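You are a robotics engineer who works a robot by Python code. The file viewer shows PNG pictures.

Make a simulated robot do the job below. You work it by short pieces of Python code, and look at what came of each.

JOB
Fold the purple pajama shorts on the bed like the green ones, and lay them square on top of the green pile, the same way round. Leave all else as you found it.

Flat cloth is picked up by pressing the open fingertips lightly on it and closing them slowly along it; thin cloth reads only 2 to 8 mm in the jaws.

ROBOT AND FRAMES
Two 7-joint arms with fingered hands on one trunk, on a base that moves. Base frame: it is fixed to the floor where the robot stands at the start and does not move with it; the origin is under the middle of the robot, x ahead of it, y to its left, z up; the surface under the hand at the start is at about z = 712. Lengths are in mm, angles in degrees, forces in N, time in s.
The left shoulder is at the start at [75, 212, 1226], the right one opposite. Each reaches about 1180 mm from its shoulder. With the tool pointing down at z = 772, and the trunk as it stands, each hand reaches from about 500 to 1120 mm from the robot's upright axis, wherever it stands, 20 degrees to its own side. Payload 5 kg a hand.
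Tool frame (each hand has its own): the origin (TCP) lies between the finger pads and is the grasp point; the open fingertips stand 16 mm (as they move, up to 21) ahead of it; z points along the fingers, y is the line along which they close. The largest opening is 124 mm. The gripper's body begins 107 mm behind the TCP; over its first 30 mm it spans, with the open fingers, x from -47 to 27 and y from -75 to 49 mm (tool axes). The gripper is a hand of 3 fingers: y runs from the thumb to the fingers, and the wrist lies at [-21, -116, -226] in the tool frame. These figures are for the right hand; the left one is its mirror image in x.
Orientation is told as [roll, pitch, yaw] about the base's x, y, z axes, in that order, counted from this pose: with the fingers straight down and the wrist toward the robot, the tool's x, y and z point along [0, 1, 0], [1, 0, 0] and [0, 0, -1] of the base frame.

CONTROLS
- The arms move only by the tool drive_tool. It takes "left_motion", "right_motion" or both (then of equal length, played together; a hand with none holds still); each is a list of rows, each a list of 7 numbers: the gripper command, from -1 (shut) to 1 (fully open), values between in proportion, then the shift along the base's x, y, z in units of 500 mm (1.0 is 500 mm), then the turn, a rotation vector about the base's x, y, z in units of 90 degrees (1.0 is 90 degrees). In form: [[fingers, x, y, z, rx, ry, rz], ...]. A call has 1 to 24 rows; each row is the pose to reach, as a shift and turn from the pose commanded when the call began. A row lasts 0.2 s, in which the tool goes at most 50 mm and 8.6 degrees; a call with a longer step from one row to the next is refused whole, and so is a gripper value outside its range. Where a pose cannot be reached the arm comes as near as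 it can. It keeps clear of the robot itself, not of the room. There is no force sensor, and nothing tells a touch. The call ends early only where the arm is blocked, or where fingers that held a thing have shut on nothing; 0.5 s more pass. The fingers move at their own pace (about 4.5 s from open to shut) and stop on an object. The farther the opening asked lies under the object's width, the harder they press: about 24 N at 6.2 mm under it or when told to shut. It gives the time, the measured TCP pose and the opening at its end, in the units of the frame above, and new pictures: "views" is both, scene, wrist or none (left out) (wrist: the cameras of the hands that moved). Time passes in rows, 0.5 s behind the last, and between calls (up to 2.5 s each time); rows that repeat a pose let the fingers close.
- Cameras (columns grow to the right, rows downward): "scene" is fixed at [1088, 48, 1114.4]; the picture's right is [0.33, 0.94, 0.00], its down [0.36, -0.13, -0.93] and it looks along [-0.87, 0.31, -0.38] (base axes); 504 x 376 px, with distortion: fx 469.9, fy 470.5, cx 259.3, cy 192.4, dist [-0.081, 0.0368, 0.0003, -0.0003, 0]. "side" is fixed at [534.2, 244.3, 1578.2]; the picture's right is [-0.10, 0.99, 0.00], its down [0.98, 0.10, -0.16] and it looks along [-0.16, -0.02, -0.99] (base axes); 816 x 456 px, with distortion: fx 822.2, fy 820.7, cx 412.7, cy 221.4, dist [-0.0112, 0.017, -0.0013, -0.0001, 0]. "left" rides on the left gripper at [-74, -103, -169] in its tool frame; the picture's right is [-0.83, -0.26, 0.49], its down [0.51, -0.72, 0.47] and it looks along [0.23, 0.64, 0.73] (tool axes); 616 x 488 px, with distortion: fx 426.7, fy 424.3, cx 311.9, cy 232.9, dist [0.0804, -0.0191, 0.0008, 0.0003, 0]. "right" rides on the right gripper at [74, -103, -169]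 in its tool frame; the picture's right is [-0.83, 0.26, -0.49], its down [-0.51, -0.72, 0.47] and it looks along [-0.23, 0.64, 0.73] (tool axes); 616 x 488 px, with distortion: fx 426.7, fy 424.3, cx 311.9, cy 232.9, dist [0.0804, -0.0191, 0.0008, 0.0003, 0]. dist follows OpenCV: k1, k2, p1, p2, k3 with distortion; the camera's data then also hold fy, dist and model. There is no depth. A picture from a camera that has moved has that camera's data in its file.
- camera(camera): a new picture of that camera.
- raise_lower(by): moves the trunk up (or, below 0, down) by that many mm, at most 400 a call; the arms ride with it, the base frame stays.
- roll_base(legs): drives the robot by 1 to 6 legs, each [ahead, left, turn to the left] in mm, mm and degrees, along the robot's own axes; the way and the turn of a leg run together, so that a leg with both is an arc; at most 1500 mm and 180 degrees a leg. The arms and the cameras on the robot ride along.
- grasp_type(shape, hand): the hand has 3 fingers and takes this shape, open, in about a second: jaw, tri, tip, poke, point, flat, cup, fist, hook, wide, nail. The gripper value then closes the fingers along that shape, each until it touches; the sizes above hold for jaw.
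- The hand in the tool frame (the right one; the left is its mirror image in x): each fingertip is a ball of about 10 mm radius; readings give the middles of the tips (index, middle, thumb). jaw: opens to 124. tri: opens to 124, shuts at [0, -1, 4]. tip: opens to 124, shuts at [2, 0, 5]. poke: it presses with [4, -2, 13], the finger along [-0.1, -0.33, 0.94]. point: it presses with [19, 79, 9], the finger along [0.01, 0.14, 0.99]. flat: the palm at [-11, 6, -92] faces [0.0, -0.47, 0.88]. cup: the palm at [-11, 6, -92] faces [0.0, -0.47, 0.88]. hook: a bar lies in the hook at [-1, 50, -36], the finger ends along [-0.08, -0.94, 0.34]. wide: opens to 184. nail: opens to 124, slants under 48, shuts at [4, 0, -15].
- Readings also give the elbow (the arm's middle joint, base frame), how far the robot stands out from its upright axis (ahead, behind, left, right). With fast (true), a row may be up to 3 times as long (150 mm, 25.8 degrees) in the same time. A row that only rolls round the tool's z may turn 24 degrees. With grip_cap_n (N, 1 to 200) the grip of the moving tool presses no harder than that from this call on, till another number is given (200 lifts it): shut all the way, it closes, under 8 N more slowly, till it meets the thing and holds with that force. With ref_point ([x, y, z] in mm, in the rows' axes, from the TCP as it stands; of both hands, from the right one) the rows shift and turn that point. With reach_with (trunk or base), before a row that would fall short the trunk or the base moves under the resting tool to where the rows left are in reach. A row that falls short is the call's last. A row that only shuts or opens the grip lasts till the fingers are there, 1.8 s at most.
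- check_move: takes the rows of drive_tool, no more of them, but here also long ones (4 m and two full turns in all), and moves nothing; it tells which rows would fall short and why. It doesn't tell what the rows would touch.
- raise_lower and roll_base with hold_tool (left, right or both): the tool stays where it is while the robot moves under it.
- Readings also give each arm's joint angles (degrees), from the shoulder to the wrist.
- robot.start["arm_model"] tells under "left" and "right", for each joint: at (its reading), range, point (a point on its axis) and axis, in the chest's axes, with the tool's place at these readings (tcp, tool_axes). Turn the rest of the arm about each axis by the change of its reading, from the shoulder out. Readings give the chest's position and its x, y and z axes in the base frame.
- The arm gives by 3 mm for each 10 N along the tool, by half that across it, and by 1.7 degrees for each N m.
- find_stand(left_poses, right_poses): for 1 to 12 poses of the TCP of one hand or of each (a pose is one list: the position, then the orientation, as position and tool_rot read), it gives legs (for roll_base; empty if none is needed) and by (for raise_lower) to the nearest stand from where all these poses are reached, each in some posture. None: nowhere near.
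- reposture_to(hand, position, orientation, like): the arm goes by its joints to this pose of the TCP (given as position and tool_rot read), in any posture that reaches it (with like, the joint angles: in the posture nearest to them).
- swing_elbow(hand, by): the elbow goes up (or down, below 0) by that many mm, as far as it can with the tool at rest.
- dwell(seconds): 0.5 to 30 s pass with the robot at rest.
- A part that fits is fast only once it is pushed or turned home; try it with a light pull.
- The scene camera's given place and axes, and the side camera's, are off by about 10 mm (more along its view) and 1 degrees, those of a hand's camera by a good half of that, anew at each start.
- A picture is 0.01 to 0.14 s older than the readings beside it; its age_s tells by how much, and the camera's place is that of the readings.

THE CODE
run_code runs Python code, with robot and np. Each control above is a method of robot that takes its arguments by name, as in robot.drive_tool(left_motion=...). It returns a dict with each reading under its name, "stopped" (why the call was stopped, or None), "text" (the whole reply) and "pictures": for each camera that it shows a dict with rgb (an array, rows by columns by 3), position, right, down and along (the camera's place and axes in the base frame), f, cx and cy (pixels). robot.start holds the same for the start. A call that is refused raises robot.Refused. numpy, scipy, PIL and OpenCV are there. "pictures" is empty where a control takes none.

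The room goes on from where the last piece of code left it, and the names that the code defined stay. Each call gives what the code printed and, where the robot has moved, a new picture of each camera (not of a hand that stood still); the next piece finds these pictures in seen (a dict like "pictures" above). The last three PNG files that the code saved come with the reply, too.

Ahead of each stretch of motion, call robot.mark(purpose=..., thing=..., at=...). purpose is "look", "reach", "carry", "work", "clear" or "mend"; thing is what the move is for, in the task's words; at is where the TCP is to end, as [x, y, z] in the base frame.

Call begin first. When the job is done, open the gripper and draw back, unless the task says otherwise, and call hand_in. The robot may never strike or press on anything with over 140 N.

Request:
begin()

```text
The code runs in /workdir/runs/start0.
clock: 0.0
left_position: [411.2, 481.0, 941.3]
left_tool_rot: [-0.3, 0.3, -0.1]
left_width: 123.5
left_shape: jaw
left_fingertips: [[-9.0, 71.1, 4.6], [16.6, 71.4, 5.4], [0.2, -72.1, 1.4]]
left_joint angles: [-7.7, 46.4, 50.7, 141.7, 62.1, -83.7, 13.9]
left_elbow: [-89.3, 576.8, 961.2]
right_position: [601.0, -22.3, 849.1]
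right_tool_rot: [0.3, 0.1, 0.2]
right_width: 123.8
right_shape: jaw
right_fingertips: [[8.9, 70.4, 4.8], [-15.9, 72.5, 4.7], [0.0, -72.3, 1.9]]
right_joint angles: [77.0, 35.7, -67.2, 128.1, 24.7, -97.6, 73.4]
right_elbow: [391.0, -464.1, 968.0]
trunk travel left (down, up): [-420.0, 143.0]
robot x, y, heading: [1.3, 0.7, 0.1]
stands out: [700.0, 260.0, 670.0, 550.0]
chest position: [57.2, -0.1, 1235.1]
chest axes: [[0.881, 0.0, -0.4732], [0.0, 1.0, 0.0], [0.4732, 0.0, 0.881]]
at 0 s; pictures: scene, right, left, side
```

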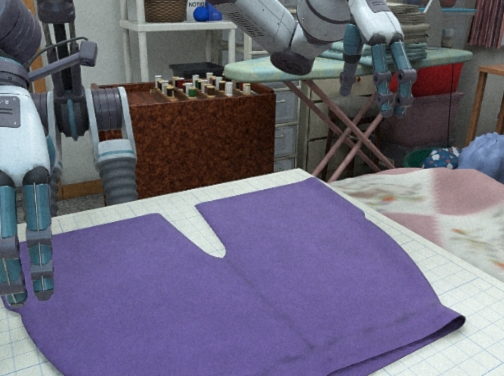

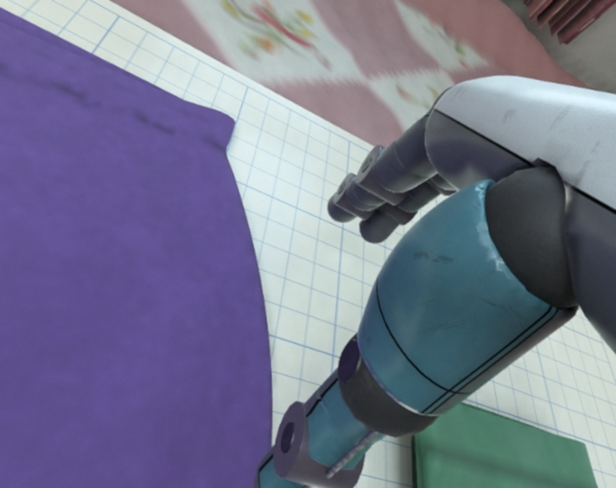

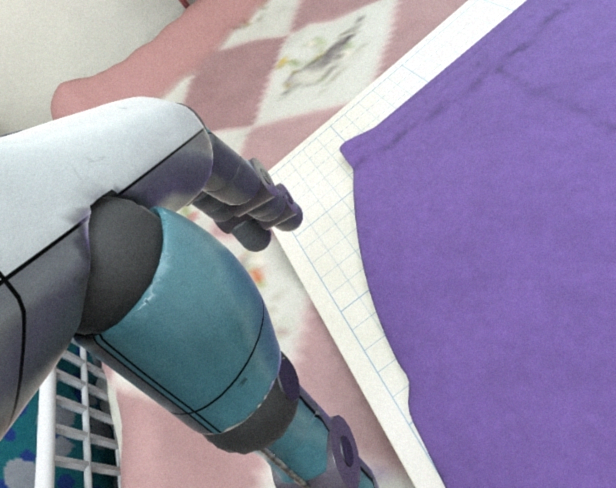

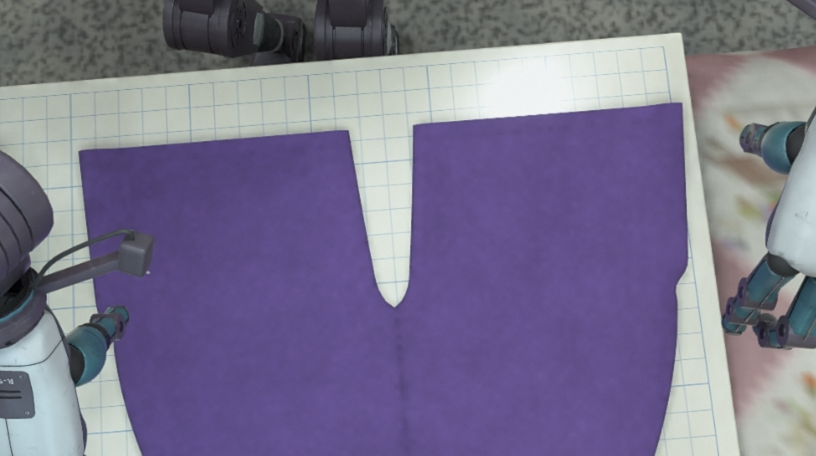

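```python
import numpy as np, cv2, json
from PIL import Image
st=robot.start
print(st.keys())
for k,v in st['pictures'].items():
    print(k,{a:(b if a!='rgb' else b.shape) for a,b in v.items()})
print(st['text'])
print(json.dumps(st['arm_model'],default=str))
def save(p,name,s=2):
    im=Image.fromarray(p['rgb'] if isinstance(p,dict) else p)
    im=im.resize((im.width*s,im.height*s),Image.LANCZOS); im.save(name)
save(st['pictures']['right'],'r0.png'); save(st['pictures']['scene'],'s0.png');save(st['pictures']['side'],'d0.png')
```

```text
dict_keys(['stopped', 'text', 'clock', 'left_position', 'left_tool_rot', 'left_width', 'left_shape', 'left_fingertips', 'left_joint angles', 'left_elbow', 'right_position', 'right_tool_rot', 'right_width', 'right_shape', 'right_fingertips', 'right_joint angles', 'right_elbow', 'trunk travel left (down, up)', 'robot x, y, heading', 'stands out', 'chest position', 'chest axes', 'pictures', 'arm_model'])
scene {'position': array([1088. ,   48. , 1114.4]), 'right': array([0.3317, 0.9434, 0.    ]), 'down': array([ 0.358 , -0.1259, -0.9252]), 'along': array([-0.8728,  0.3069, -0.3794]), 'f': 469.9, 'cx': 259.3, 'cy': 192.4, 'fy': 470.5, 'dist': array([-0.081 ,  0.0368,  0.0003, -0.0003,  0.    ]), 'model': 'radial', 'age_s': 0.119, 'rgb': (376, 504, 3)}
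right {'position': array([ 499. ,   50.3, 1018.1]), 'right': array([ 0.2656, -0.8317,  0.4877]), 'down': array([-0.7211, -0.5072, -0.4721]), 'along': array([ 0.6399, -0.2263, -0.7344]), 'f': 426.7, 'cx': 311.9, 'cy': 232.9, 'fy': 424.3, 'dist': array([ 0.0804, -0.0191,  0.0008,  0.0003,  0.    ]), 'model': 'radial', 'age_s': 0.128, 'rgb': (488, 616, 3)}
left {'position': array([ 308.8,  408.3, 1110.8]), 'right': array([-0.2658, -0.8324, -0.4863]), 'down': array([-0.7233,  0.5056, -0.4703]), 'along': array([ 0.6373,  0.2268, -0.7364]), 'f': 426.7, 'cx': 311.9, 'cy': 232.9, 'fy': 424.3, 'dist': array([ 0.0804, -0.0191,  0.0008,  0.0003,  0.    ]), 'model': 'radial', 'age_s': 0.114, 'rgb': (488, 616, 3)}
side {'position': array([ 534.2,  244.3, 1578.2]), 'right': array([-0.1  ,  0.995,  0.   ]), 'down': array([ 0.9827,  0.0988, -0.1566]), 'along': array([-0.1558, -0.0157, -0.9877]), 'f': 822.2, 'cx': 412.7, 'cy': 221.4, 'fy': 820.7, 'dist': array([-0.0112,  0.017 , -0.0013, -0.0001,  0.    ]), 'model': 'radial', 'age_s': 0.109, 'rgb': (456, 816, 3)}
clock: 0.0
left_position: [411.2, 481.0, 941.3]
left_tool_rot: [-0.3, 0.3, -0.1]
left_width: 123.5
left_shape: jaw
left_fingertips: [[-9.0, 71.1, 4.6], [16.6, 71.4, 5.4], [0.2, -72.1, 1.4]]
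left_joint angles: [-7.7, 46.4, 50.7, 141.7, 62.1, -83.7, 13.9]
left_elbow: [-89.3, 576.8, 961.2]
right_position: [601.0, -22.3, 849.1]
right_tool_rot: [0.3, 0.1, 0.2]
right_width: 123.8
right_shape: jaw
right_fingertips: [[8.9, 70.4, 4.8], [-15.9, 72.5, 4.7], [0.0, -72.3, 1.9]]
right_joint angles: [77.0, 35.7, -67.2, 128.1, 24.7, -97.6, 73.4]
right_elbow: [391.0, -464.1, 968.0]
trunk travel left (down, up): [-420.0, 143.0]
robot x, y, heading: [1.3, 0.7, 0.1]
stands out: [700.0, 260.0, 670.0, 550.0]
chest position: [57.2, -0.1, 1235.1]
chest axes: [[0.881, 0.0, -0.4732], [0.0, 1.0, 0.0], [0.4732, 0.0, 0.881]]
{"left": {"at": [-7.67, 46.4, 50.71, 141.68, 62.06, -83.68, 13.91], "range": [[-66.0, 170.0], [-23.0, 147.0], [-147.0, 147.0], [2.0, 144.0], [-164.0, 164.0], [-115.0, 115.0], [-172.0, 172.0]], "point": [[20.0, 127.9, 0.0], [20.0, 211.7, 0.0], [6.8, 315.7, -98.1], [1.2, 577.3, -310.1], [90.7, 575.0, -195.0], [243.1, 503.7, 53.7], [293.0, 503.4, 30.4]], "axis": [[0.0, -1.0, 0.0], [0.9911, 0.0, -0.1334], [0.092, -0.7241, 0.6835], [0.7058, -0.4368, -0.5577], [-0.5077, 0.2372, -0.8282], [-0.1058, -0.9712, -0.2133], [-0.9057, 0.0056, 0.4238]], "slides": [false, false, false, false, false, false, false], "tcp": [451.0, 480.9, -91.2], "tool_axes": [[0.004, 1.0, -0.0046], [0.8836, -0.0014, 0.4683], [0.4683, -0.0059, -0.8835]]}, "right": {"at": [77.04, 35.72, -67.19, 128.06, 24.69, -97.64, 73.42], "range": [[-66.0, 170.0], [-23.0, 147.0], [-147.0, 147.0], [2.0, 144.0], [-164.0, 164.0], [-115.0, 115.0], [-172.0, 172.0]], "point": [[20.0, -128.0, 0.0], [20.0, -211.7, 0.0], [133.6, -295.5, -26.1], [420.5, -464.1, -77.9], [455.5, -329.9, -32.9], [453.6, -44.9, 61.6], [503.4, -44.6, 38.5]], "axis": [[0.0, -1.0, 0.0], [-0.2243, 0.0, -0.9745], [0.7912, -0.5838, -0.1821], [-0.0138,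 -0.3148, 0.9491], [-0.0064, 0.9492, 0.3148], [0.4051, -0.2853, 0.8686], [0.907, 0.0058, -0.4211]], "slides": [false, false, false, false, false, false, false], "tcp": [661.8, -22.1, -82.7], "tool_axes": [[-0.0052, 1.0, 0.0025], [0.8821, 0.0034, 0.471], [0.471, 0.0046, -0.8821]]}}
at 0 s; pictures: r0.png, s0.png, d0.png
```

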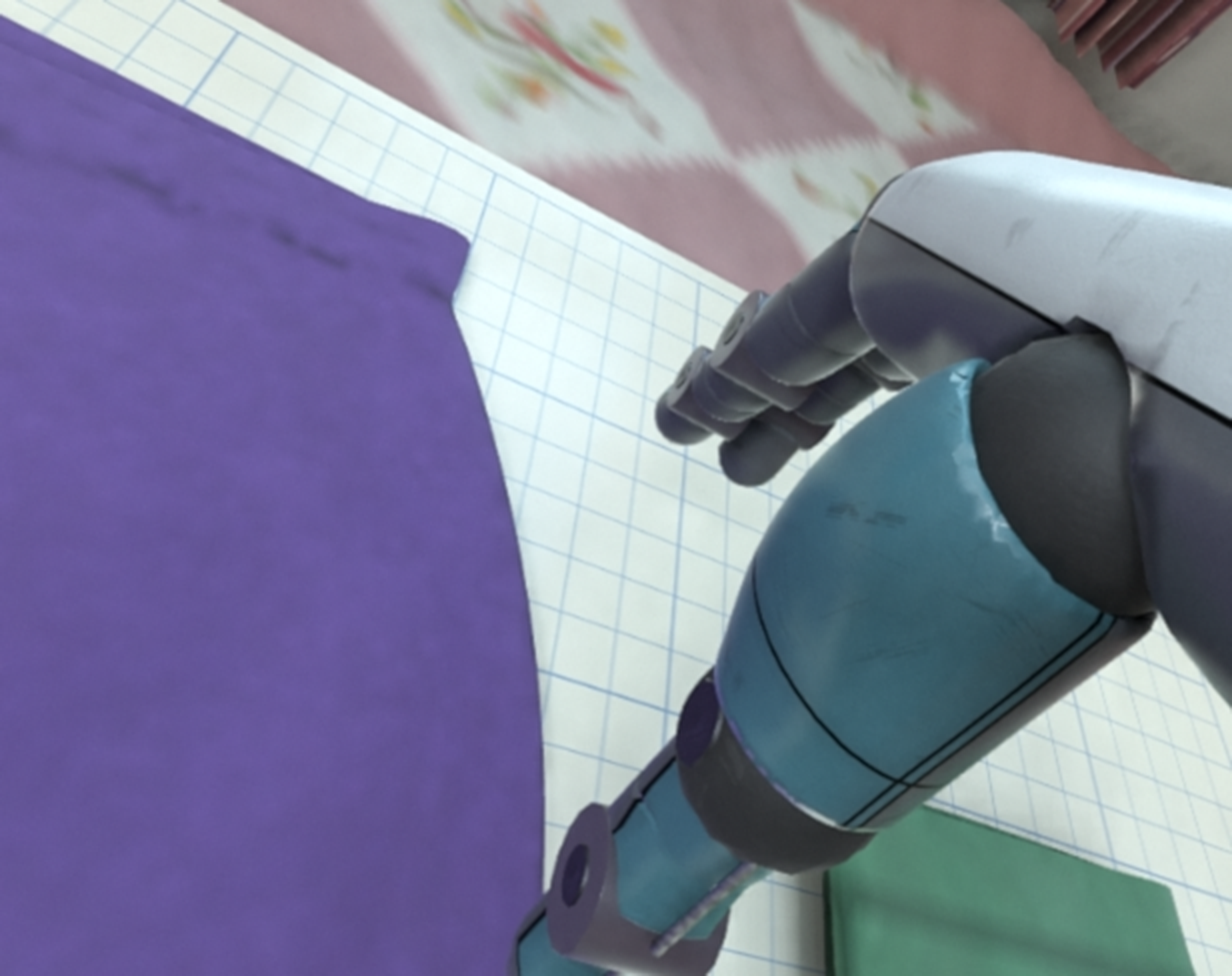

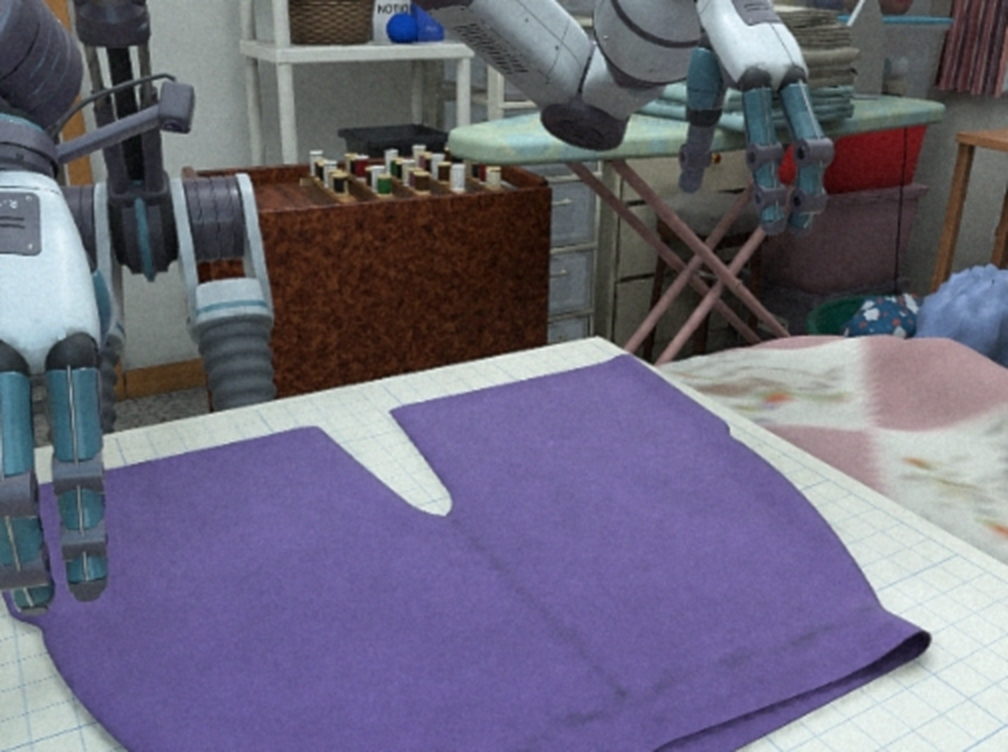

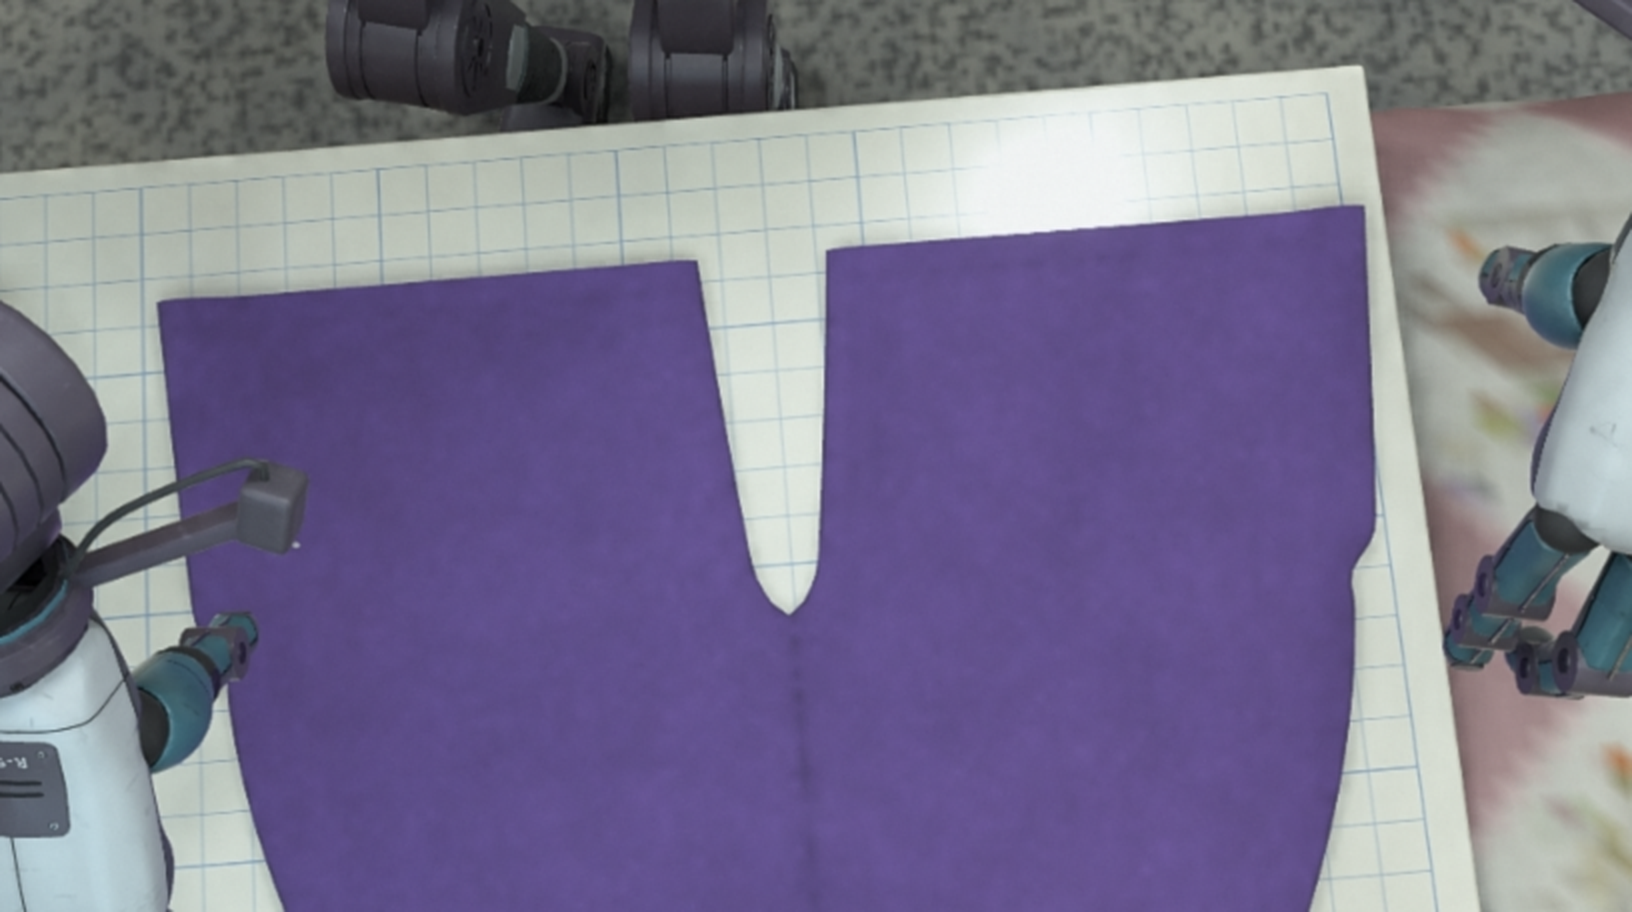

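```python
def K_(p): return np.array([[p['f'],0,p['cx']],[0,p['fy'],p['cy']],[0,0,1.]])
def Rm(p):
    R=np.array([p['right'],p['down'],p['along']],float)
    u,_,v=np.linalg.svd(R); return u@v
def proj(p,P):
    P=np.atleast_2d(np.asarray(P,float)); c=(P-p['position'])@Rm(p).T
    z=c[:,2]; x=c[:,0]/z; y=c[:,1]/z
    k1,k2,p1,p2,k3=p['dist']; r2=x*x+y*y; f=1+k1*r2+k2*r2*r2+k3*r2**3
    xd=x*f+2*p1*x*y+p2*(r2+2*x*x); yd=y*f+p1*(r2+2*y*y)+2*p2*x*y
    uv=np.c_[p['f']*xd+p['cx'],p['fy']*yd+p['cy']]
    uv[(z<=0)|(r2>1.6)]=-1e4
    return uv
def ray(p,uv):
    uv=np.atleast_2d(np.asarray(uv,float))
    n=cv2.undistortPoints(uv.reshape(-1,1,2),K_(p),np.array(p['dist'])).reshape(-1,2)
    d=np.c_[n,np.ones(len(n))]@Rm(p); return d/np.linalg.norm(d,axis=1)[:,None]
def onz(p,uv,z=712):
    d=ray(p,uv); t=(z-p['position'][2])/d[:,2]; return p['position']+d*t[:,None]
def tri(obs):
    A=np.zeros((3,3));b=np.zeros(3)
    for p,uv in obs:
        d=ray(p,uv)[0]; M=np.eye(3)-np.outer(d,d); A+=M; b+=M@p['position']
    P=np.linalg.solve(A,b)
    return P,[np.round(proj(p,P)[0]-uv,1) for p,uv in obs]
def ortho(p,z=712,xr=(150,950),yr=(-550,650),s=1.0,grid=True):
    # picture: up = +x, left = +y
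    xs=np.arange(xr[1],xr[0],-1/s); ys=np.arange(yr[1],yr[0],-1/s)
    X,Y=np.meshgrid(xs,ys,indexing='ij')
    uv=proj(p,np.c_[X.ravel(),Y.ravel(),np.full(X.size,z)]).reshape(*X.shape,2).astype(np.float32)
    im=cv2.remap(p['rgb'],uv[...,0],uv[...,1],cv2.INTER_CUBIC)
    if grid: im=gridit(im,xr,yr,s)
    return im
def gridit(im,xr,yr,s,step=100):
    im=im.copy()
    for x in range(int(np.ceil(xr[0]/step))*step,int(xr[1])+1,step):
        r=int(round((xr[1]-x)*s)); cv2.putText(im,str(x),(2,r-2),0,0.45,(255,255,0),1)
        for y in range(int(np.ceil(yr[0]/step))*step,int(yr[1])+1,step):
            c=int(round((yr[1]-y)*s)); cv2.drawMarker(im,(c,r),(255,0,0),cv2.MARKER_CROSS,9,1)
    for y in range(int(np.ceil(yr[0]/step))*step,int(yr[1])+1,step):
        c=int(round((yr[1]-y)*s)); cv2.putText(im,str(y),(c+2,12),0,0.45,(255,255,0),1)
    return im
P0=st['pictures']
Image.fromarray(ortho(P0['side'])).save('o1.png')
Image.fromarray(ortho(P0['right'])).save('o2.png')
Image.fromarray(np.vstack([ortho(P0['left']),ortho(P0['scene'])])).save('o3.png')
```

```text
at 0 s; pictures: o1.png, o2.png, o3.png
```

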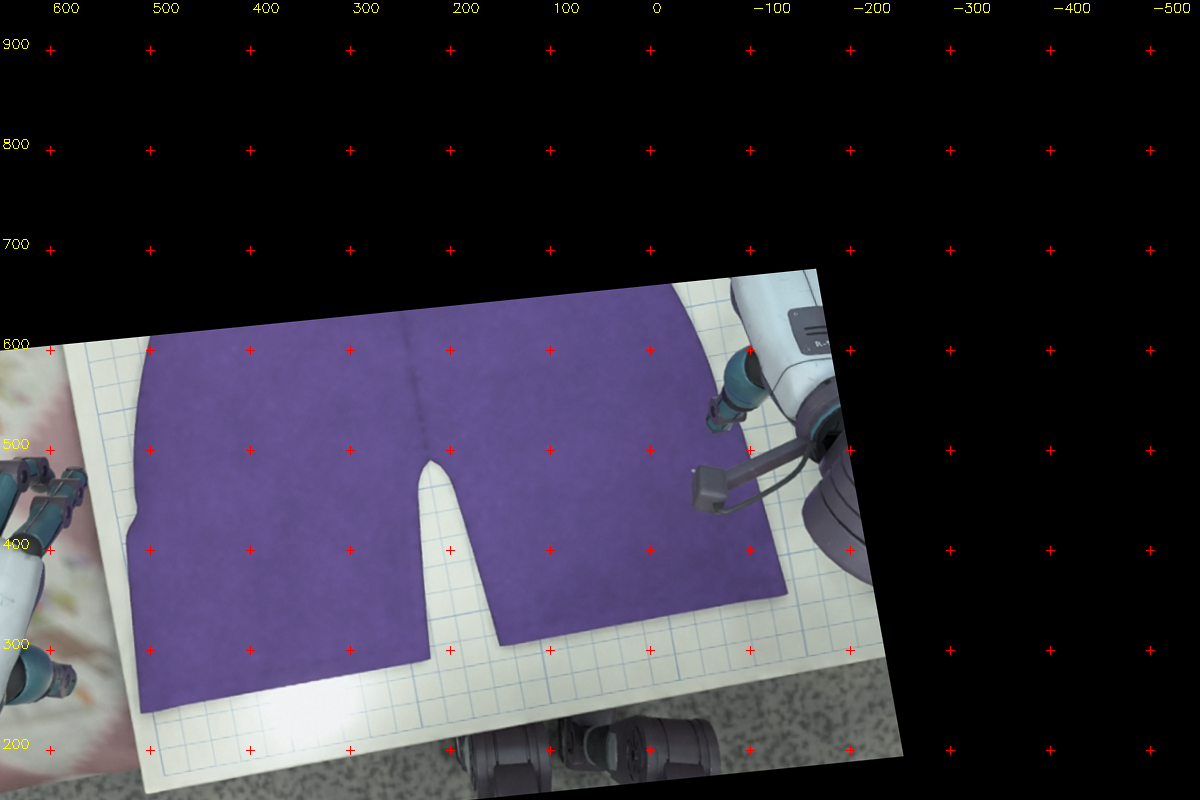

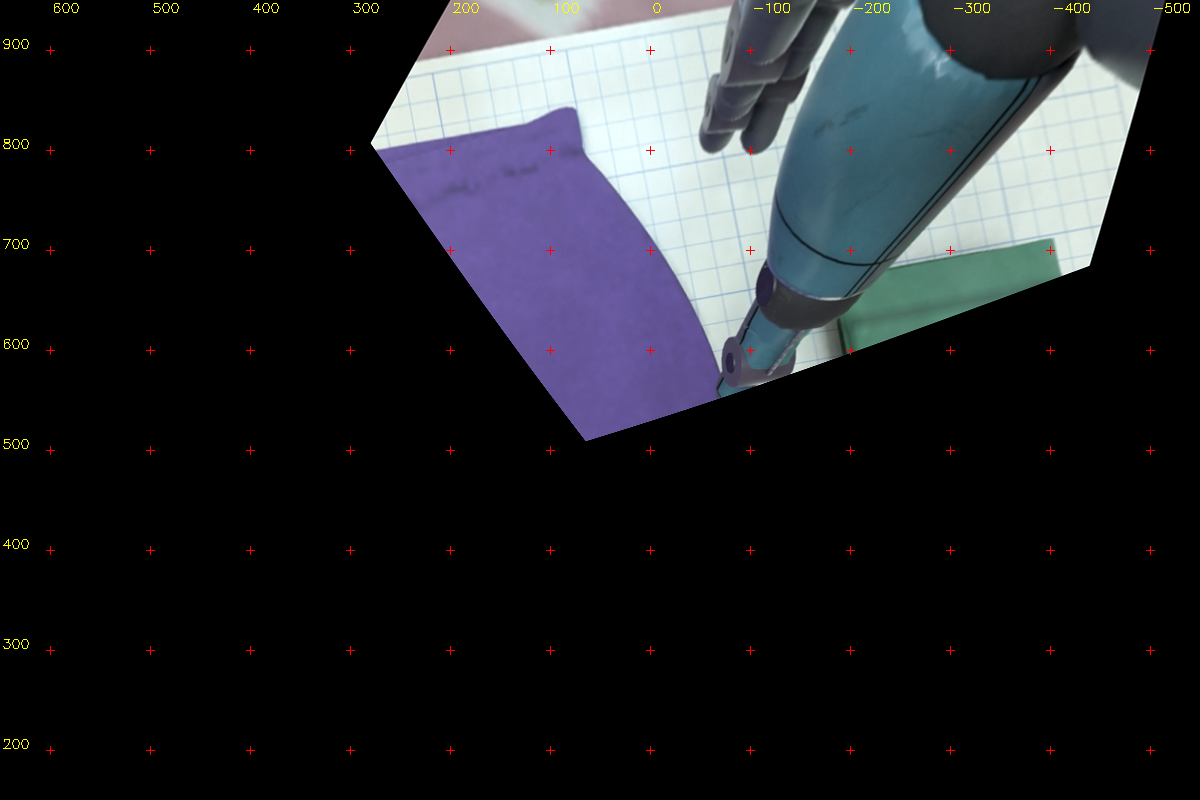

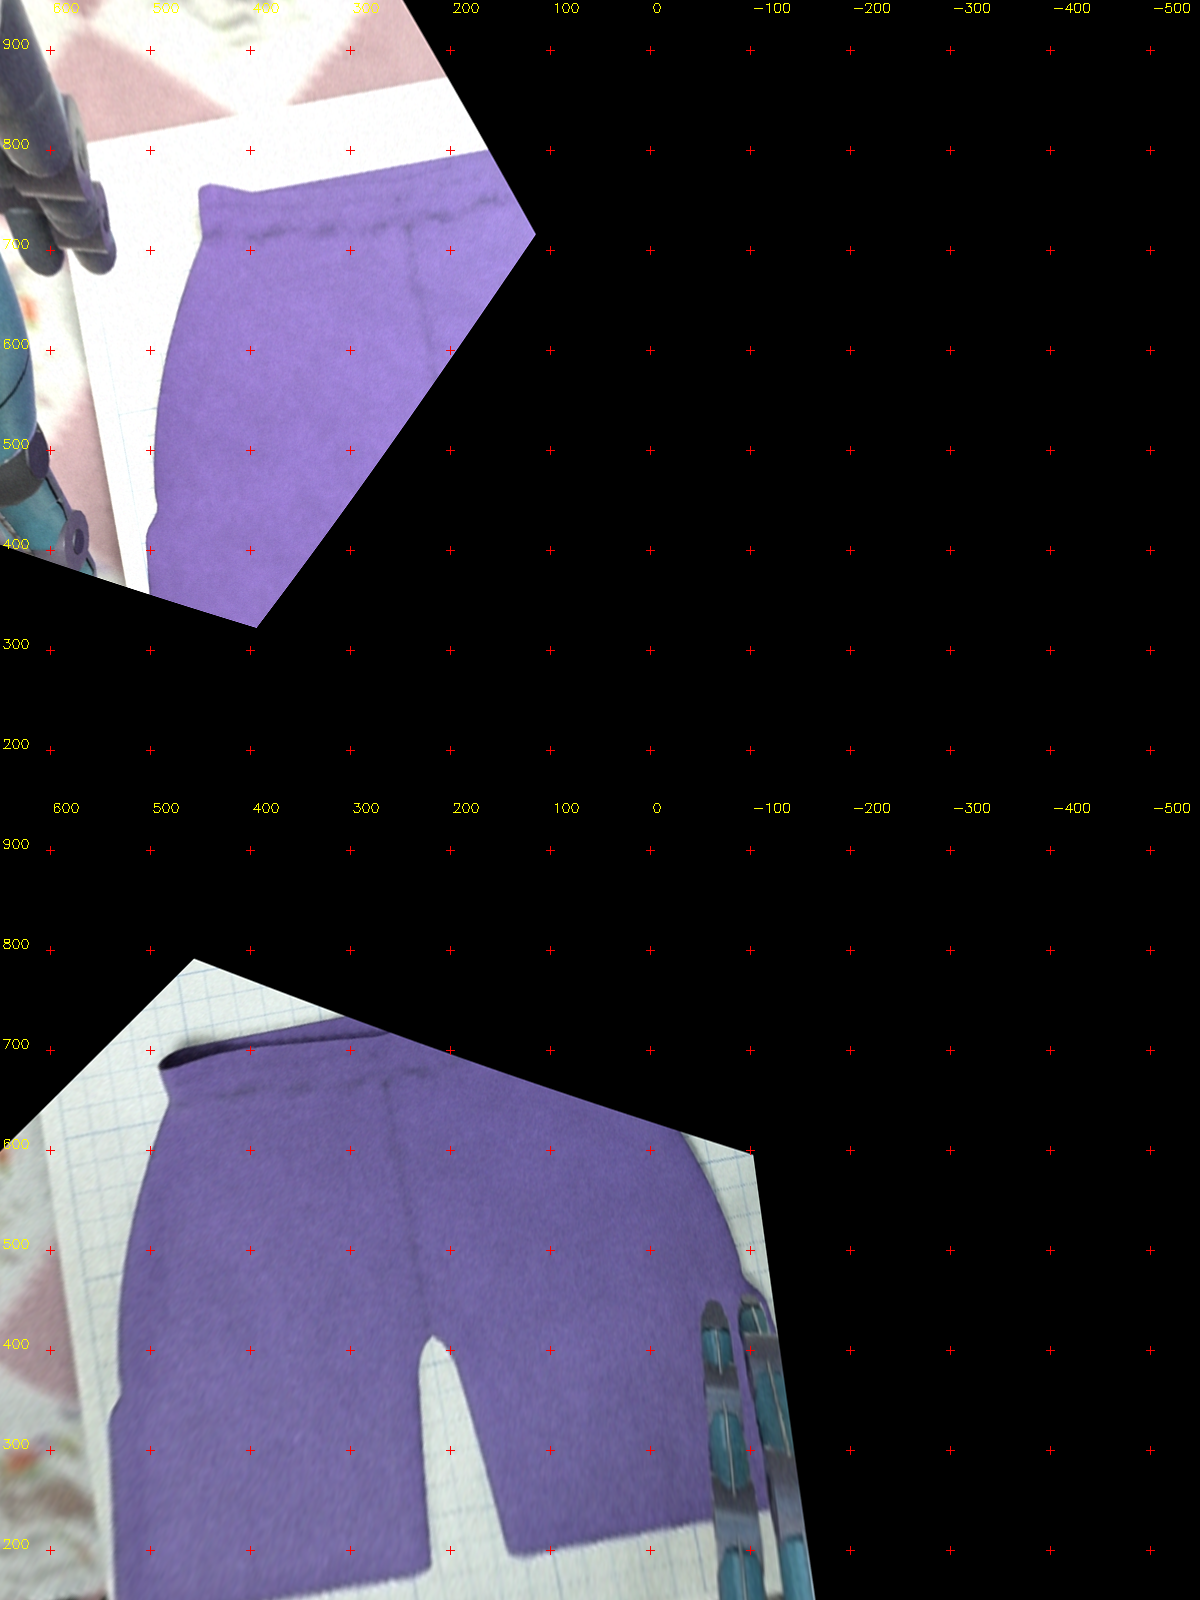

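```python
from scipy.spatial.transform import Rotation as Rot
from scipy.optimize import least_squares
R0=np.array([[0,1,0],[1,0,0],[0,0,-1.]]).T
def Rtool(rpy): return Rot.from_euler('xyz',rpy,degrees=True).as_matrix()@R0
def tips(r,h): return np.array(r[h+'_position'])+np.array(r[h+'_fingertips'])@Rtool(r[h+'_tool_rot']).T
def h2(u,v): return np.array([u/2-.25,v/2-.25])
feat={'hemRi':{'side':h2(696,261),'scene':h2(318,427)},
'crotch':{'side':h2(790,614),'scene':h2(446,516)},
'hemLi':{'side':h2(828,250),'scene':h2(391,410)},
'hemLo':{'side':h2(1363,206),'scene':h2(630,354)},
'boardc':{'side':h2(1362,66),'scene':h2(598,337)},
'notch':{'side':h2(1353,572),'scene':h2(731,435),'left':np.array([408,400.])},
'wbL':{'scene':h2(883,607),'left':np.array([354,168.])},
'wbC':{'scene':h2(622,693),'left':np.array([497,69.])}}
for k,f in feat.items():
    P,e=tri([(P0[c],uv) for c,uv in f.items()]); print(k,P.round(1),e)
for cam in ['side','scene']:
    im=cv2.resize(P0[cam]['rgb'],None,fx=2,fy=2,interpolation=cv2.INTER_CUBIC)
    for h in ['left','right']:
        for uv in proj(P0[cam],tips(st,h)):
            print(cam,h,(uv*2+.5).round(1))
            cv2.circle(im,tuple(int(round(a*2+.5)) for a in uv),3,(255,0,0),-1)
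    Image.fromarray(im).save(cam+'_t.png')
for h in ['left','right']: print(h,proj(P0[h],tips(st,h)))
```

```text
hemRi [315.1 143.  761.2] [array([-12. ,  -3.8]), array([7.3, 0.5])]
crotch [489.1 211.5 753.6] [array([-10.1,  -4. ]), array([7.2, 0. ])]
hemLi [302.9 211.  763.3] [array([-10.8,  -3.9]), array([6.4, 0.2])]
hemLo [252.9 479.5 769.8] [array([-11.7,  -5.3]), array([ 6. , -0.7])]
boardc [175.1 477.2 763. ] [array([-11.6,  -4.9]), array([ 5.7, -0.5])]
notch [426.2 495.4 744.6] [array([ -7.5, -16.2]), array([4.8, 2. ]), array([ -7.8, -11.9])]
wbL [682.8 445.1 743.4] [array([-1.7,  0.6]), array([-1.9, -0.1])]
wbC [695.4 252.5 739.3] [array([1.8, 0. ]), array([ 2.1, -0.6])]
side left [1421.5  627.6]
side left [1486.3  635.1]
side left [1464.5  272.1]
side right [200.3 961.8]
side right [142.7 961. ]
side right [227.4 629.4]
scene left [774.5 249.7]
scene left [802.2 248.5]
scene left [694.8 208.1]
scene right [114.8 609.6]
scene right [ 60.1 621.9]
scene right [108.1 476.4]
left [[288.02863543 213.970414  ]
 [254.2234599  235.89926038]
 [350.20553039 490.00851402]]
right [[335.1298477  216.01784277]
 [369.43079827 234.50312949]
 [271.55811798 493.59336646]]
at 0 s; pictures: side_t.png, scene_t.png
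```

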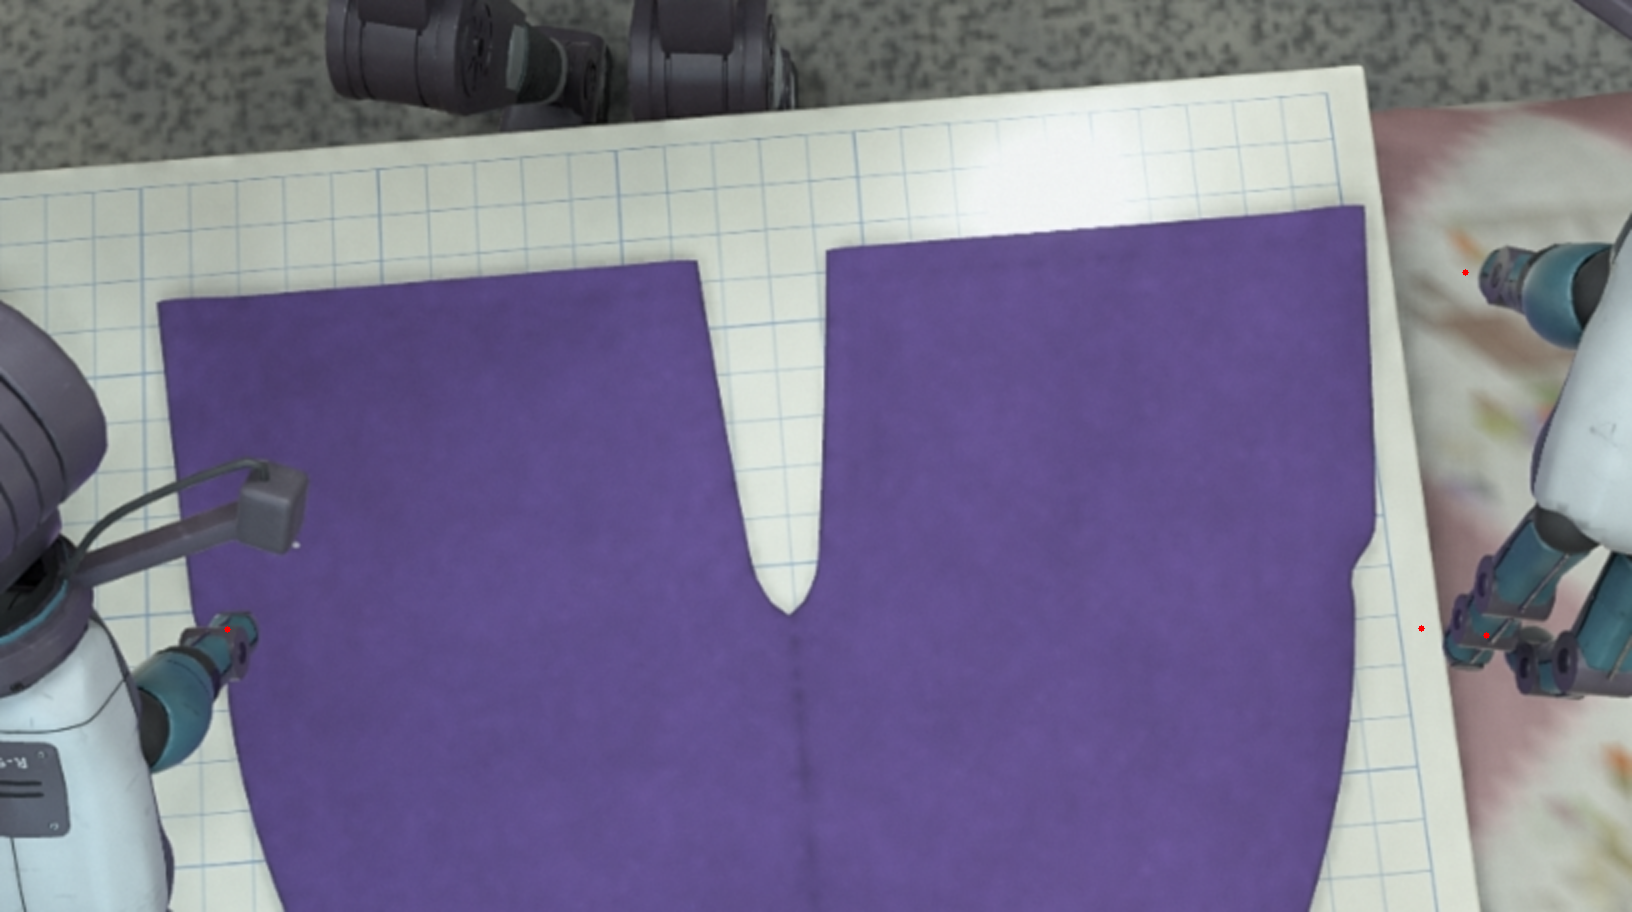

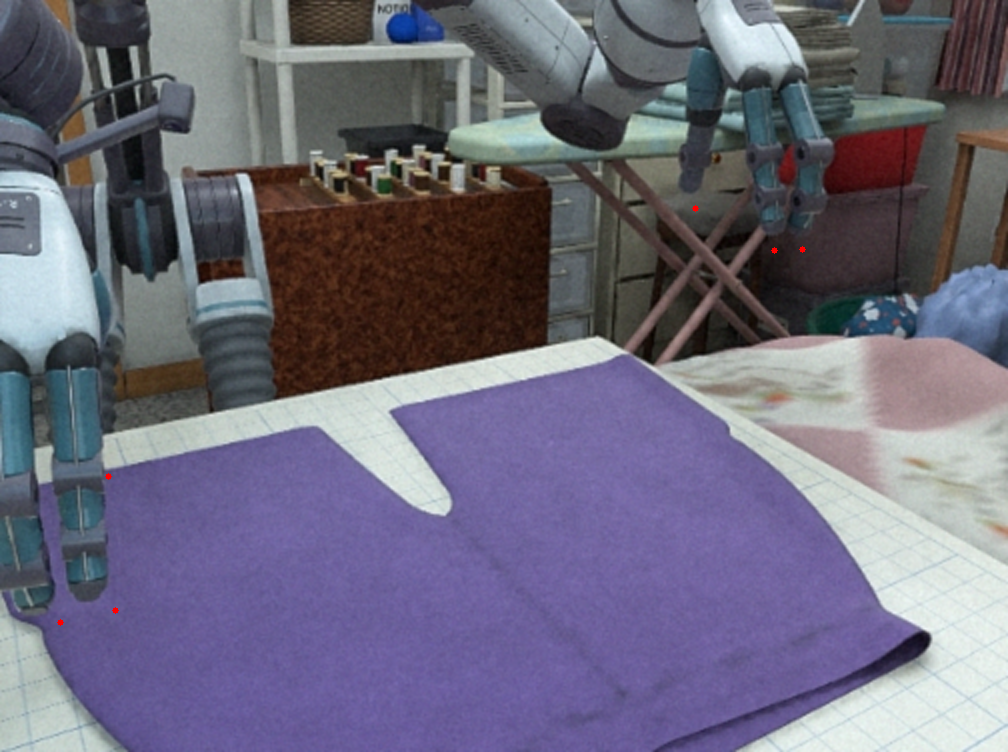

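```python
from scipy.spatial.transform import Slerp
CMD={h:{'p':np.array(st[h+'_position'],float),'R':Rtool([0,0,0]),'g':1.0} for h in ['left','right']}
LOG=[('start',st,st['pictures'])]
def sync(r,hs=('left','right')):
    for h in hs:
        CMD[h]['p']=np.array(r[h+'_position'],float); CMD[h]['R']=Rtool(r[h+'_tool_rot'])
def rows_of(h,poses):
    c=CMD[h]; out=[]
    for p,R,g in poses:
        rv=Rot.from_matrix(R@c['R'].T).as_rotvec(degrees=True)
        out.append([float(np.clip(g,-1,1))]+list(map(float,(np.array(p)-c['p'])/500))+list(map(float,rv/90)))
    return out
def ease(n):
    t=np.arange(1,n+1)/n
    return 0.5*t+0.5*(3*t*t-2*t**3)
def seg(a,b,n=None,via=None,vmax=40,wmax=6.8):
    pa,Ra,ga=a; pb,Rb,gb=b; pa=np.array(pa,float); pb=np.array(pb,float)
    ang=np.degrees(Rot.from_matrix(Rb@Ra.T).magnitude())
    L=np.linalg.norm(pb-pa) if via is None else np.linalg.norm(np.array(via)-pa)+np.linalg.norm(pb-np.array(via))
    if n is None: n=int(max(1,np.ceil(L/vmax),np.ceil(ang/wmax)))
    sl=Slerp([0,1],Rot.from_matrix([Ra,Rb])); out=[]
    for t in ease(n):
        p=pa+(pb-pa)*t if via is None else (1-t)**2*pa+2*t*(1-t)*np.array(via)+t*t*pb
        out.append((p,sl(min(t,1)).as_matrix(),ga+(gb-ga)*t))
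    return out
def cur(h): c=CMD[h]; return (c['p'].copy(),c['R'].copy(),c['g'])
def brief(r):
    print('t',r.get('clock'),'stopped',r.get('stopped'))
    for h in ['left','right']:
        print(h,r[h+'_position'],r[h+'_tool_rot'],'w',r[h+'_width'],'cmd',CMD[h]['p'].round(1),'q',r[h+'_joint angles'],'el',r[h+'_elbow'])
    print('base',r['robot x, y, heading'],'chest',r['chest position'])
def check(left=None,right=None):
    kw={}
    if left: kw['left_motion']=rows_of('left',left)
    if right: kw['right_motion']=rows_of('right',right)
    r=robot.check_move(**kw); print(r['text']); return r
def go(left=None,right=None,views='both',tag='',**kw):
    if left and right:
        n=max(len(left),len(right)); left=left+[left[-1]]*(n-len(left)); right=right+[right[-1]]*(n-len(right))
    if left: kw['left_motion']=rows_of('left',left)
    if right: kw['right_motion']=rows_of('right',right)
    if views: kw['views']=views
    r=robot.drive_tool(**kw)
    for h,ps in (('left',left),('right',right)):
        if ps: CMD[h].update(p=np.array(ps[-1][0],float),R=ps[-1][1],g=ps[-1][2])
    LOG.append((tag,r,r['pictures']))
    if r['stopped']: print('STOPPED',r['text'])
    brief(r); return r
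def handcam(h,p,R):
    base=P0[h]; Rs=Rtool(st[h+'_tool_rot']); ps=np.array(st[h+'_position'])
    q=dict(base); D=R@Rs.T
    q['position']=np.array(p)+D@(base['position']-ps)
    for k in ['right','down','along']: q[k]=D@base[k]
    return q
pile=np.array([[655,-160,760],[680,-345,760],[410,-205,760],[435,-390,760.]])
for p,rpy in [((402,-320,921),(0,0,-35)),((430,-400,930),(0,0,-20)),((440,-440,940),(0,0,0)),((450,-380,940),(0,0,-40)),((460,-330,940),(0,0,-60))]:
    print(p,rpy,proj(handcam('right',p,Rtool(rpy)),pile).round().tolist())
    check(right=[(p,Rtool(rpy),1)])
print(onz(P0['scene'],[h2(160,392)],0), onz(P0['scene'],[h2(400,185)],700))
```

```text
(402, -320, 921) (0, 0, -35) [[-55.0, 93.0], [190.0, 111.0], [21.0, 421.0], [284.0, 335.0]]
right hand would fall short: row 1 (row 1: joint 4 at its end (1 is at the shoulder); short by 212.0 mm and 21.0 degrees; no clear posture reaches the last pose from here; it does with the base -141.0 mm ahead and 141.0 to the left; it does with the tool turned by [17.0, 25.0, 0.0] degrees about the base axes; with reach_with the robot looks for a place from which the rows are in reach)
right fingertips at the last pose, as now bent (base frame): [[465.0, -353.0, 917.0], [452.0, -374.0, 916.0], [343.0, -279.0, 919.0]]
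(430, -400, 930) (0, 0, -20) [[-76.0, 72.0], [178.0, 132.0], [-170.0, 418.0], [196.0, 386.0]]
right hand would fall short: row 1 (row 1: joint 4 at its end (1 is at the shoulder); short by 236.0 mm and 11.0 degrees; the last pose is in reach with the trunk moved by 100.0 mm; with reach_with the robot looks for a place from which the rows are in reach)
right fingertips at the last pose, as now bent (base frame): [[500.0, -415.0, 926.0], [492.0, -439.0, 925.0], [362.0, -375.0, 928.0]]
(440, -440, 940) (0, 0, 0) [[31.0, 51.0], [221.0, 148.0], [-183.0, 285.0], [141.0, 375.0]]
right hand would fall short: row 1 (row 1: joint 4 at its end (1 is at the shoulder); short by 240.0 mm and 0.0 degrees; another posture of the arm reaches the last pose; with reach_with the robot looks for a place from which the rows are in reach)
right fingertips at the last pose, as now bent (base frame): [[511.0, -431.0, 936.0], [512.0, -456.0, 935.0], [368.0, -440.0, 938.0]]
(450, -380, 940) (0, 0, -40) [[-231.0, 175.0], [105.0, 155.0], [-128.0, 599.0], [221.0, 412.0]]
right hand would fall short: row 1 (row 1: joint 4 at its end (1 is at the shoulder); short by 205.0 mm and 20.0 degrees; the last pose is in reach with the trunk moved by 100.0 mm; with reach_with the robot looks for a place from which the rows are in reach)
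right fingertips at the last pose, as now bent (base frame): [[510.0, -418.0, 936.0], [495.0, -438.0, 935.0], [395.0, -334.0, 938.0]]
(460, -330, 940) (0, 0, -60) [[-261.0, 298.0], [75.0, 170.0], [66.0, 624.0], [277.0, 376.0]]
right hand would fall short: row 1 (row 1: joint 4, 6 at its end (1 is at the shoulder); short by 143.0 mm and 24.0 degrees; the last pose is in reach with the trunk moved by 100.0 mm; with reach_with the robot looks for a place from which the rows are in reach)
right fingertips at the last pose, as now bent (base frame): [[503.0, -387.0, 936.0], [482.0, -400.0, 935.0], [424.0, -268.0, 938.0]]
[[-1793.94211735  -120.71976655     0.        ]] [[-1175.8697911    535.85969678   700.        ]]
at 0 s; pictures: scene, side
```

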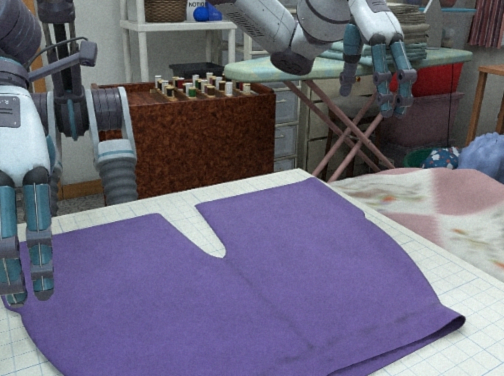

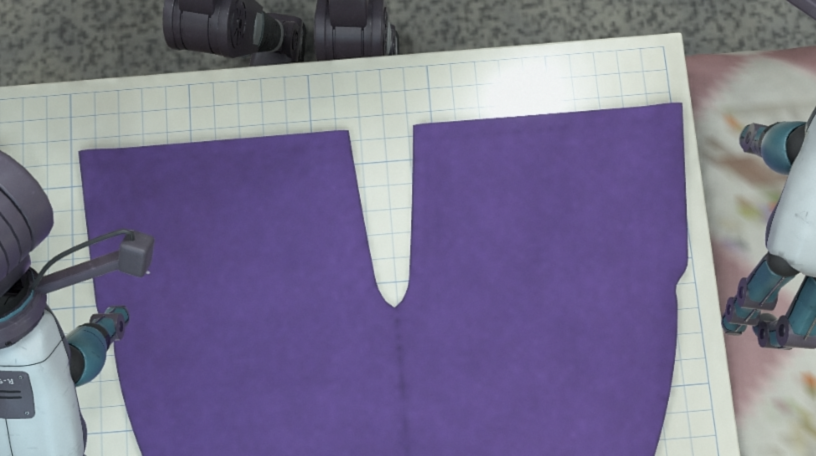

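```python
robot.mark(purpose="reach",thing="purple pajama shorts",at=[356,103,849])
r=robot.roll_base(legs=[[-240,41,10]])
print(r['text']); sync(r)
pics={c:robot.camera(camera=c)['pictures'][c] for c in ['side','scene','left','right']}
LOG.append(('rolled',r,pics))
for p,rpy in [((402,-320,921),(0,0,-25)),((400,-400,930),(0,0,-10)),((400,-440,940),(0,0,0)),((360,-380,940),(0,0,-10)),((380,-330,940),(0,0,-40))]:
    print(p,rpy,proj(handcam('right',p,Rtool(rpy)),pile).round().tolist())
    check(right=[(p,Rtool(rpy),1)])
```

```text
clock: 2.4
left_position: [79.6, 565.5, 941.1]
left_tool_rot: [-0.3, 0.3, 10.2]
left_width: 123.8
left_shape: jaw
left_fingertips: [[-9.0, 71.1, 4.6], [16.6, 71.4, 5.4], [0.2, -72.1, 1.4]]
left_joint angles: [-7.7, 46.4, 50.7, 141.7, 62.1, -83.7, 13.9]
left_elbow: [-429.9, 571.1, 961.0]
right_position: [355.6, 104.2, 848.7]
right_tool_rot: [0.3, 0.2, 10.4]
right_width: 123.8
right_shape: jaw
right_fingertips: [[8.9, 70.4, 4.8], [-15.9, 72.5, 4.7], [0.0, -72.3, 1.9]]
right_joint angles: [77.0, 35.7, -67.2, 128.1, 24.7, -97.6, 73.4]
right_elbow: [226.9, -368.1, 968.1]
trunk travel left (down, up): [-420.0, 143.0]
robot x, y, heading: [-240.1, 17.7, 10.3]
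stands out: [700.0, 260.0, 670.0, 550.0]
chest position: [-183.0, 29.1, 1235.1]
chest axes: [[0.8666, 0.1567, -0.4737], [-0.1779, 0.984, 0.0001], [0.4662, 0.0842, 0.8807]]
(402, -320, 921) (0, 0, -25) [[23.0, 83.0], [235.0, 125.0], [28.0, 385.0], [292.0, 348.0]]
every row is in reach
right fingertips at the last pose, as now bent (base frame): [[470.0, -342.0, 917.0], [460.0, -365.0, 916.0], [336.0, -290.0, 919.0]]
(400, -400, 930) (0, 0, -10) [[27.0, 45.0], [227.0, 124.0], [-98.0, 303.0], [209.0, 346.0]]
every row is in reach
right fingertips at the last pose, as now bent (base frame): [[471.0, -404.0, 926.0], [468.0, -428.0, 925.0], [329.0, -388.0, 928.0]]
(400, -440, 940) (0, 0, 0) [[59.0, 33.0], [235.0, 127.0], [-118.0, 235.0], [168.0, 328.0]]
every row is in reach
right fingertips at the last pose, as now bent (base frame): [[471.0, -431.0, 936.0], [472.0, -456.0, 935.0], [328.0, -440.0, 938.0]]
(360, -380, 940) (0, 0, -10) [[70.0, 42.0], [247.0, 116.0], [-18.0, 265.0], [238.0, 312.0]]
every row is in reach
right fingertips at the last pose, as now bent (base frame): [[431.0, -384.0, 936.0], [428.0, -408.0, 935.0], [289.0, -368.0, 938.0]]
(380, -330, 940) (0, 0, -40) [[-114.0, 96.0], [146.0, 101.0], [-4.0, 412.0], [253.0, 314.0]]
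every row is in reach
right fingertips at the last pose, as now bent (base frame): [[440.0, -369.0, 936.0], [424.0, -389.0, 935.0], [324.0, -284.0, 938.0]]
at 2 s; pictures: scene, right, left, side
```

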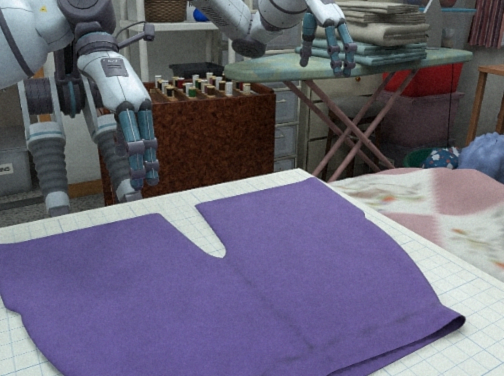

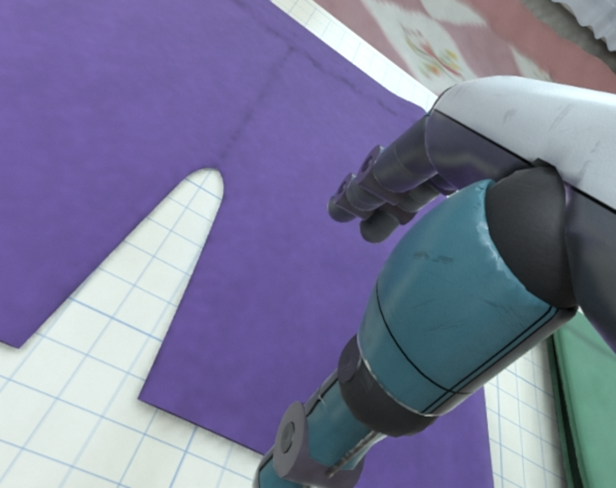

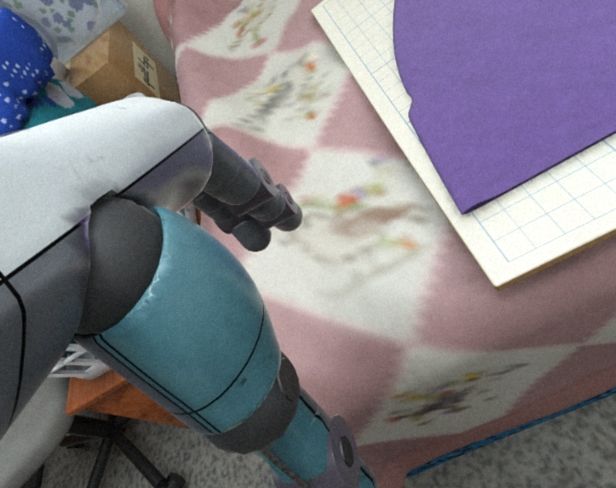

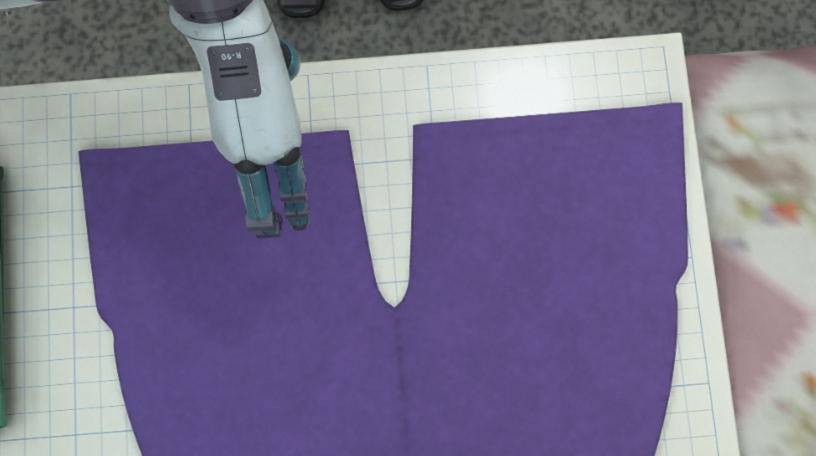

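```python
tgt=(np.array([395,-325,915.]),Rtool([0,0,-25]),1.0)
robot.mark(purpose="look",thing="green pile",at=list(tgt[0]))
r=go(right=seg(cur('right'),tgt,via=[380,-100,915]),tag='look1')
save(r['pictures']['right'],'r1.png')
```

```text
t 5.3 stopped None
left [78.9, 565.0, 941.3] [-0.4, 0.3, 10.2] w 123.8 cmd [ 79.6 565.5 941.1] q [-7.7, 46.4, 50.7, 141.7, 62.0, -83.6, 13.9] el [-429.9, 571.1, 961.0]
right [394.1, -325.1, 915.0] [0.1, 0.1, -25.1] w 123.8 cmd [ 395. -325.  915.] q [64.6, 87.3, -48.0, 132.9, 43.4, -78.7, 86.8] el [3.1, -636.0, 1201.1]
base [-240.2, 17.7, 10.4] chest [-184.0, 29.1, 1235.2]
at 5 s; pictures: scene, right, side, r1.png
```

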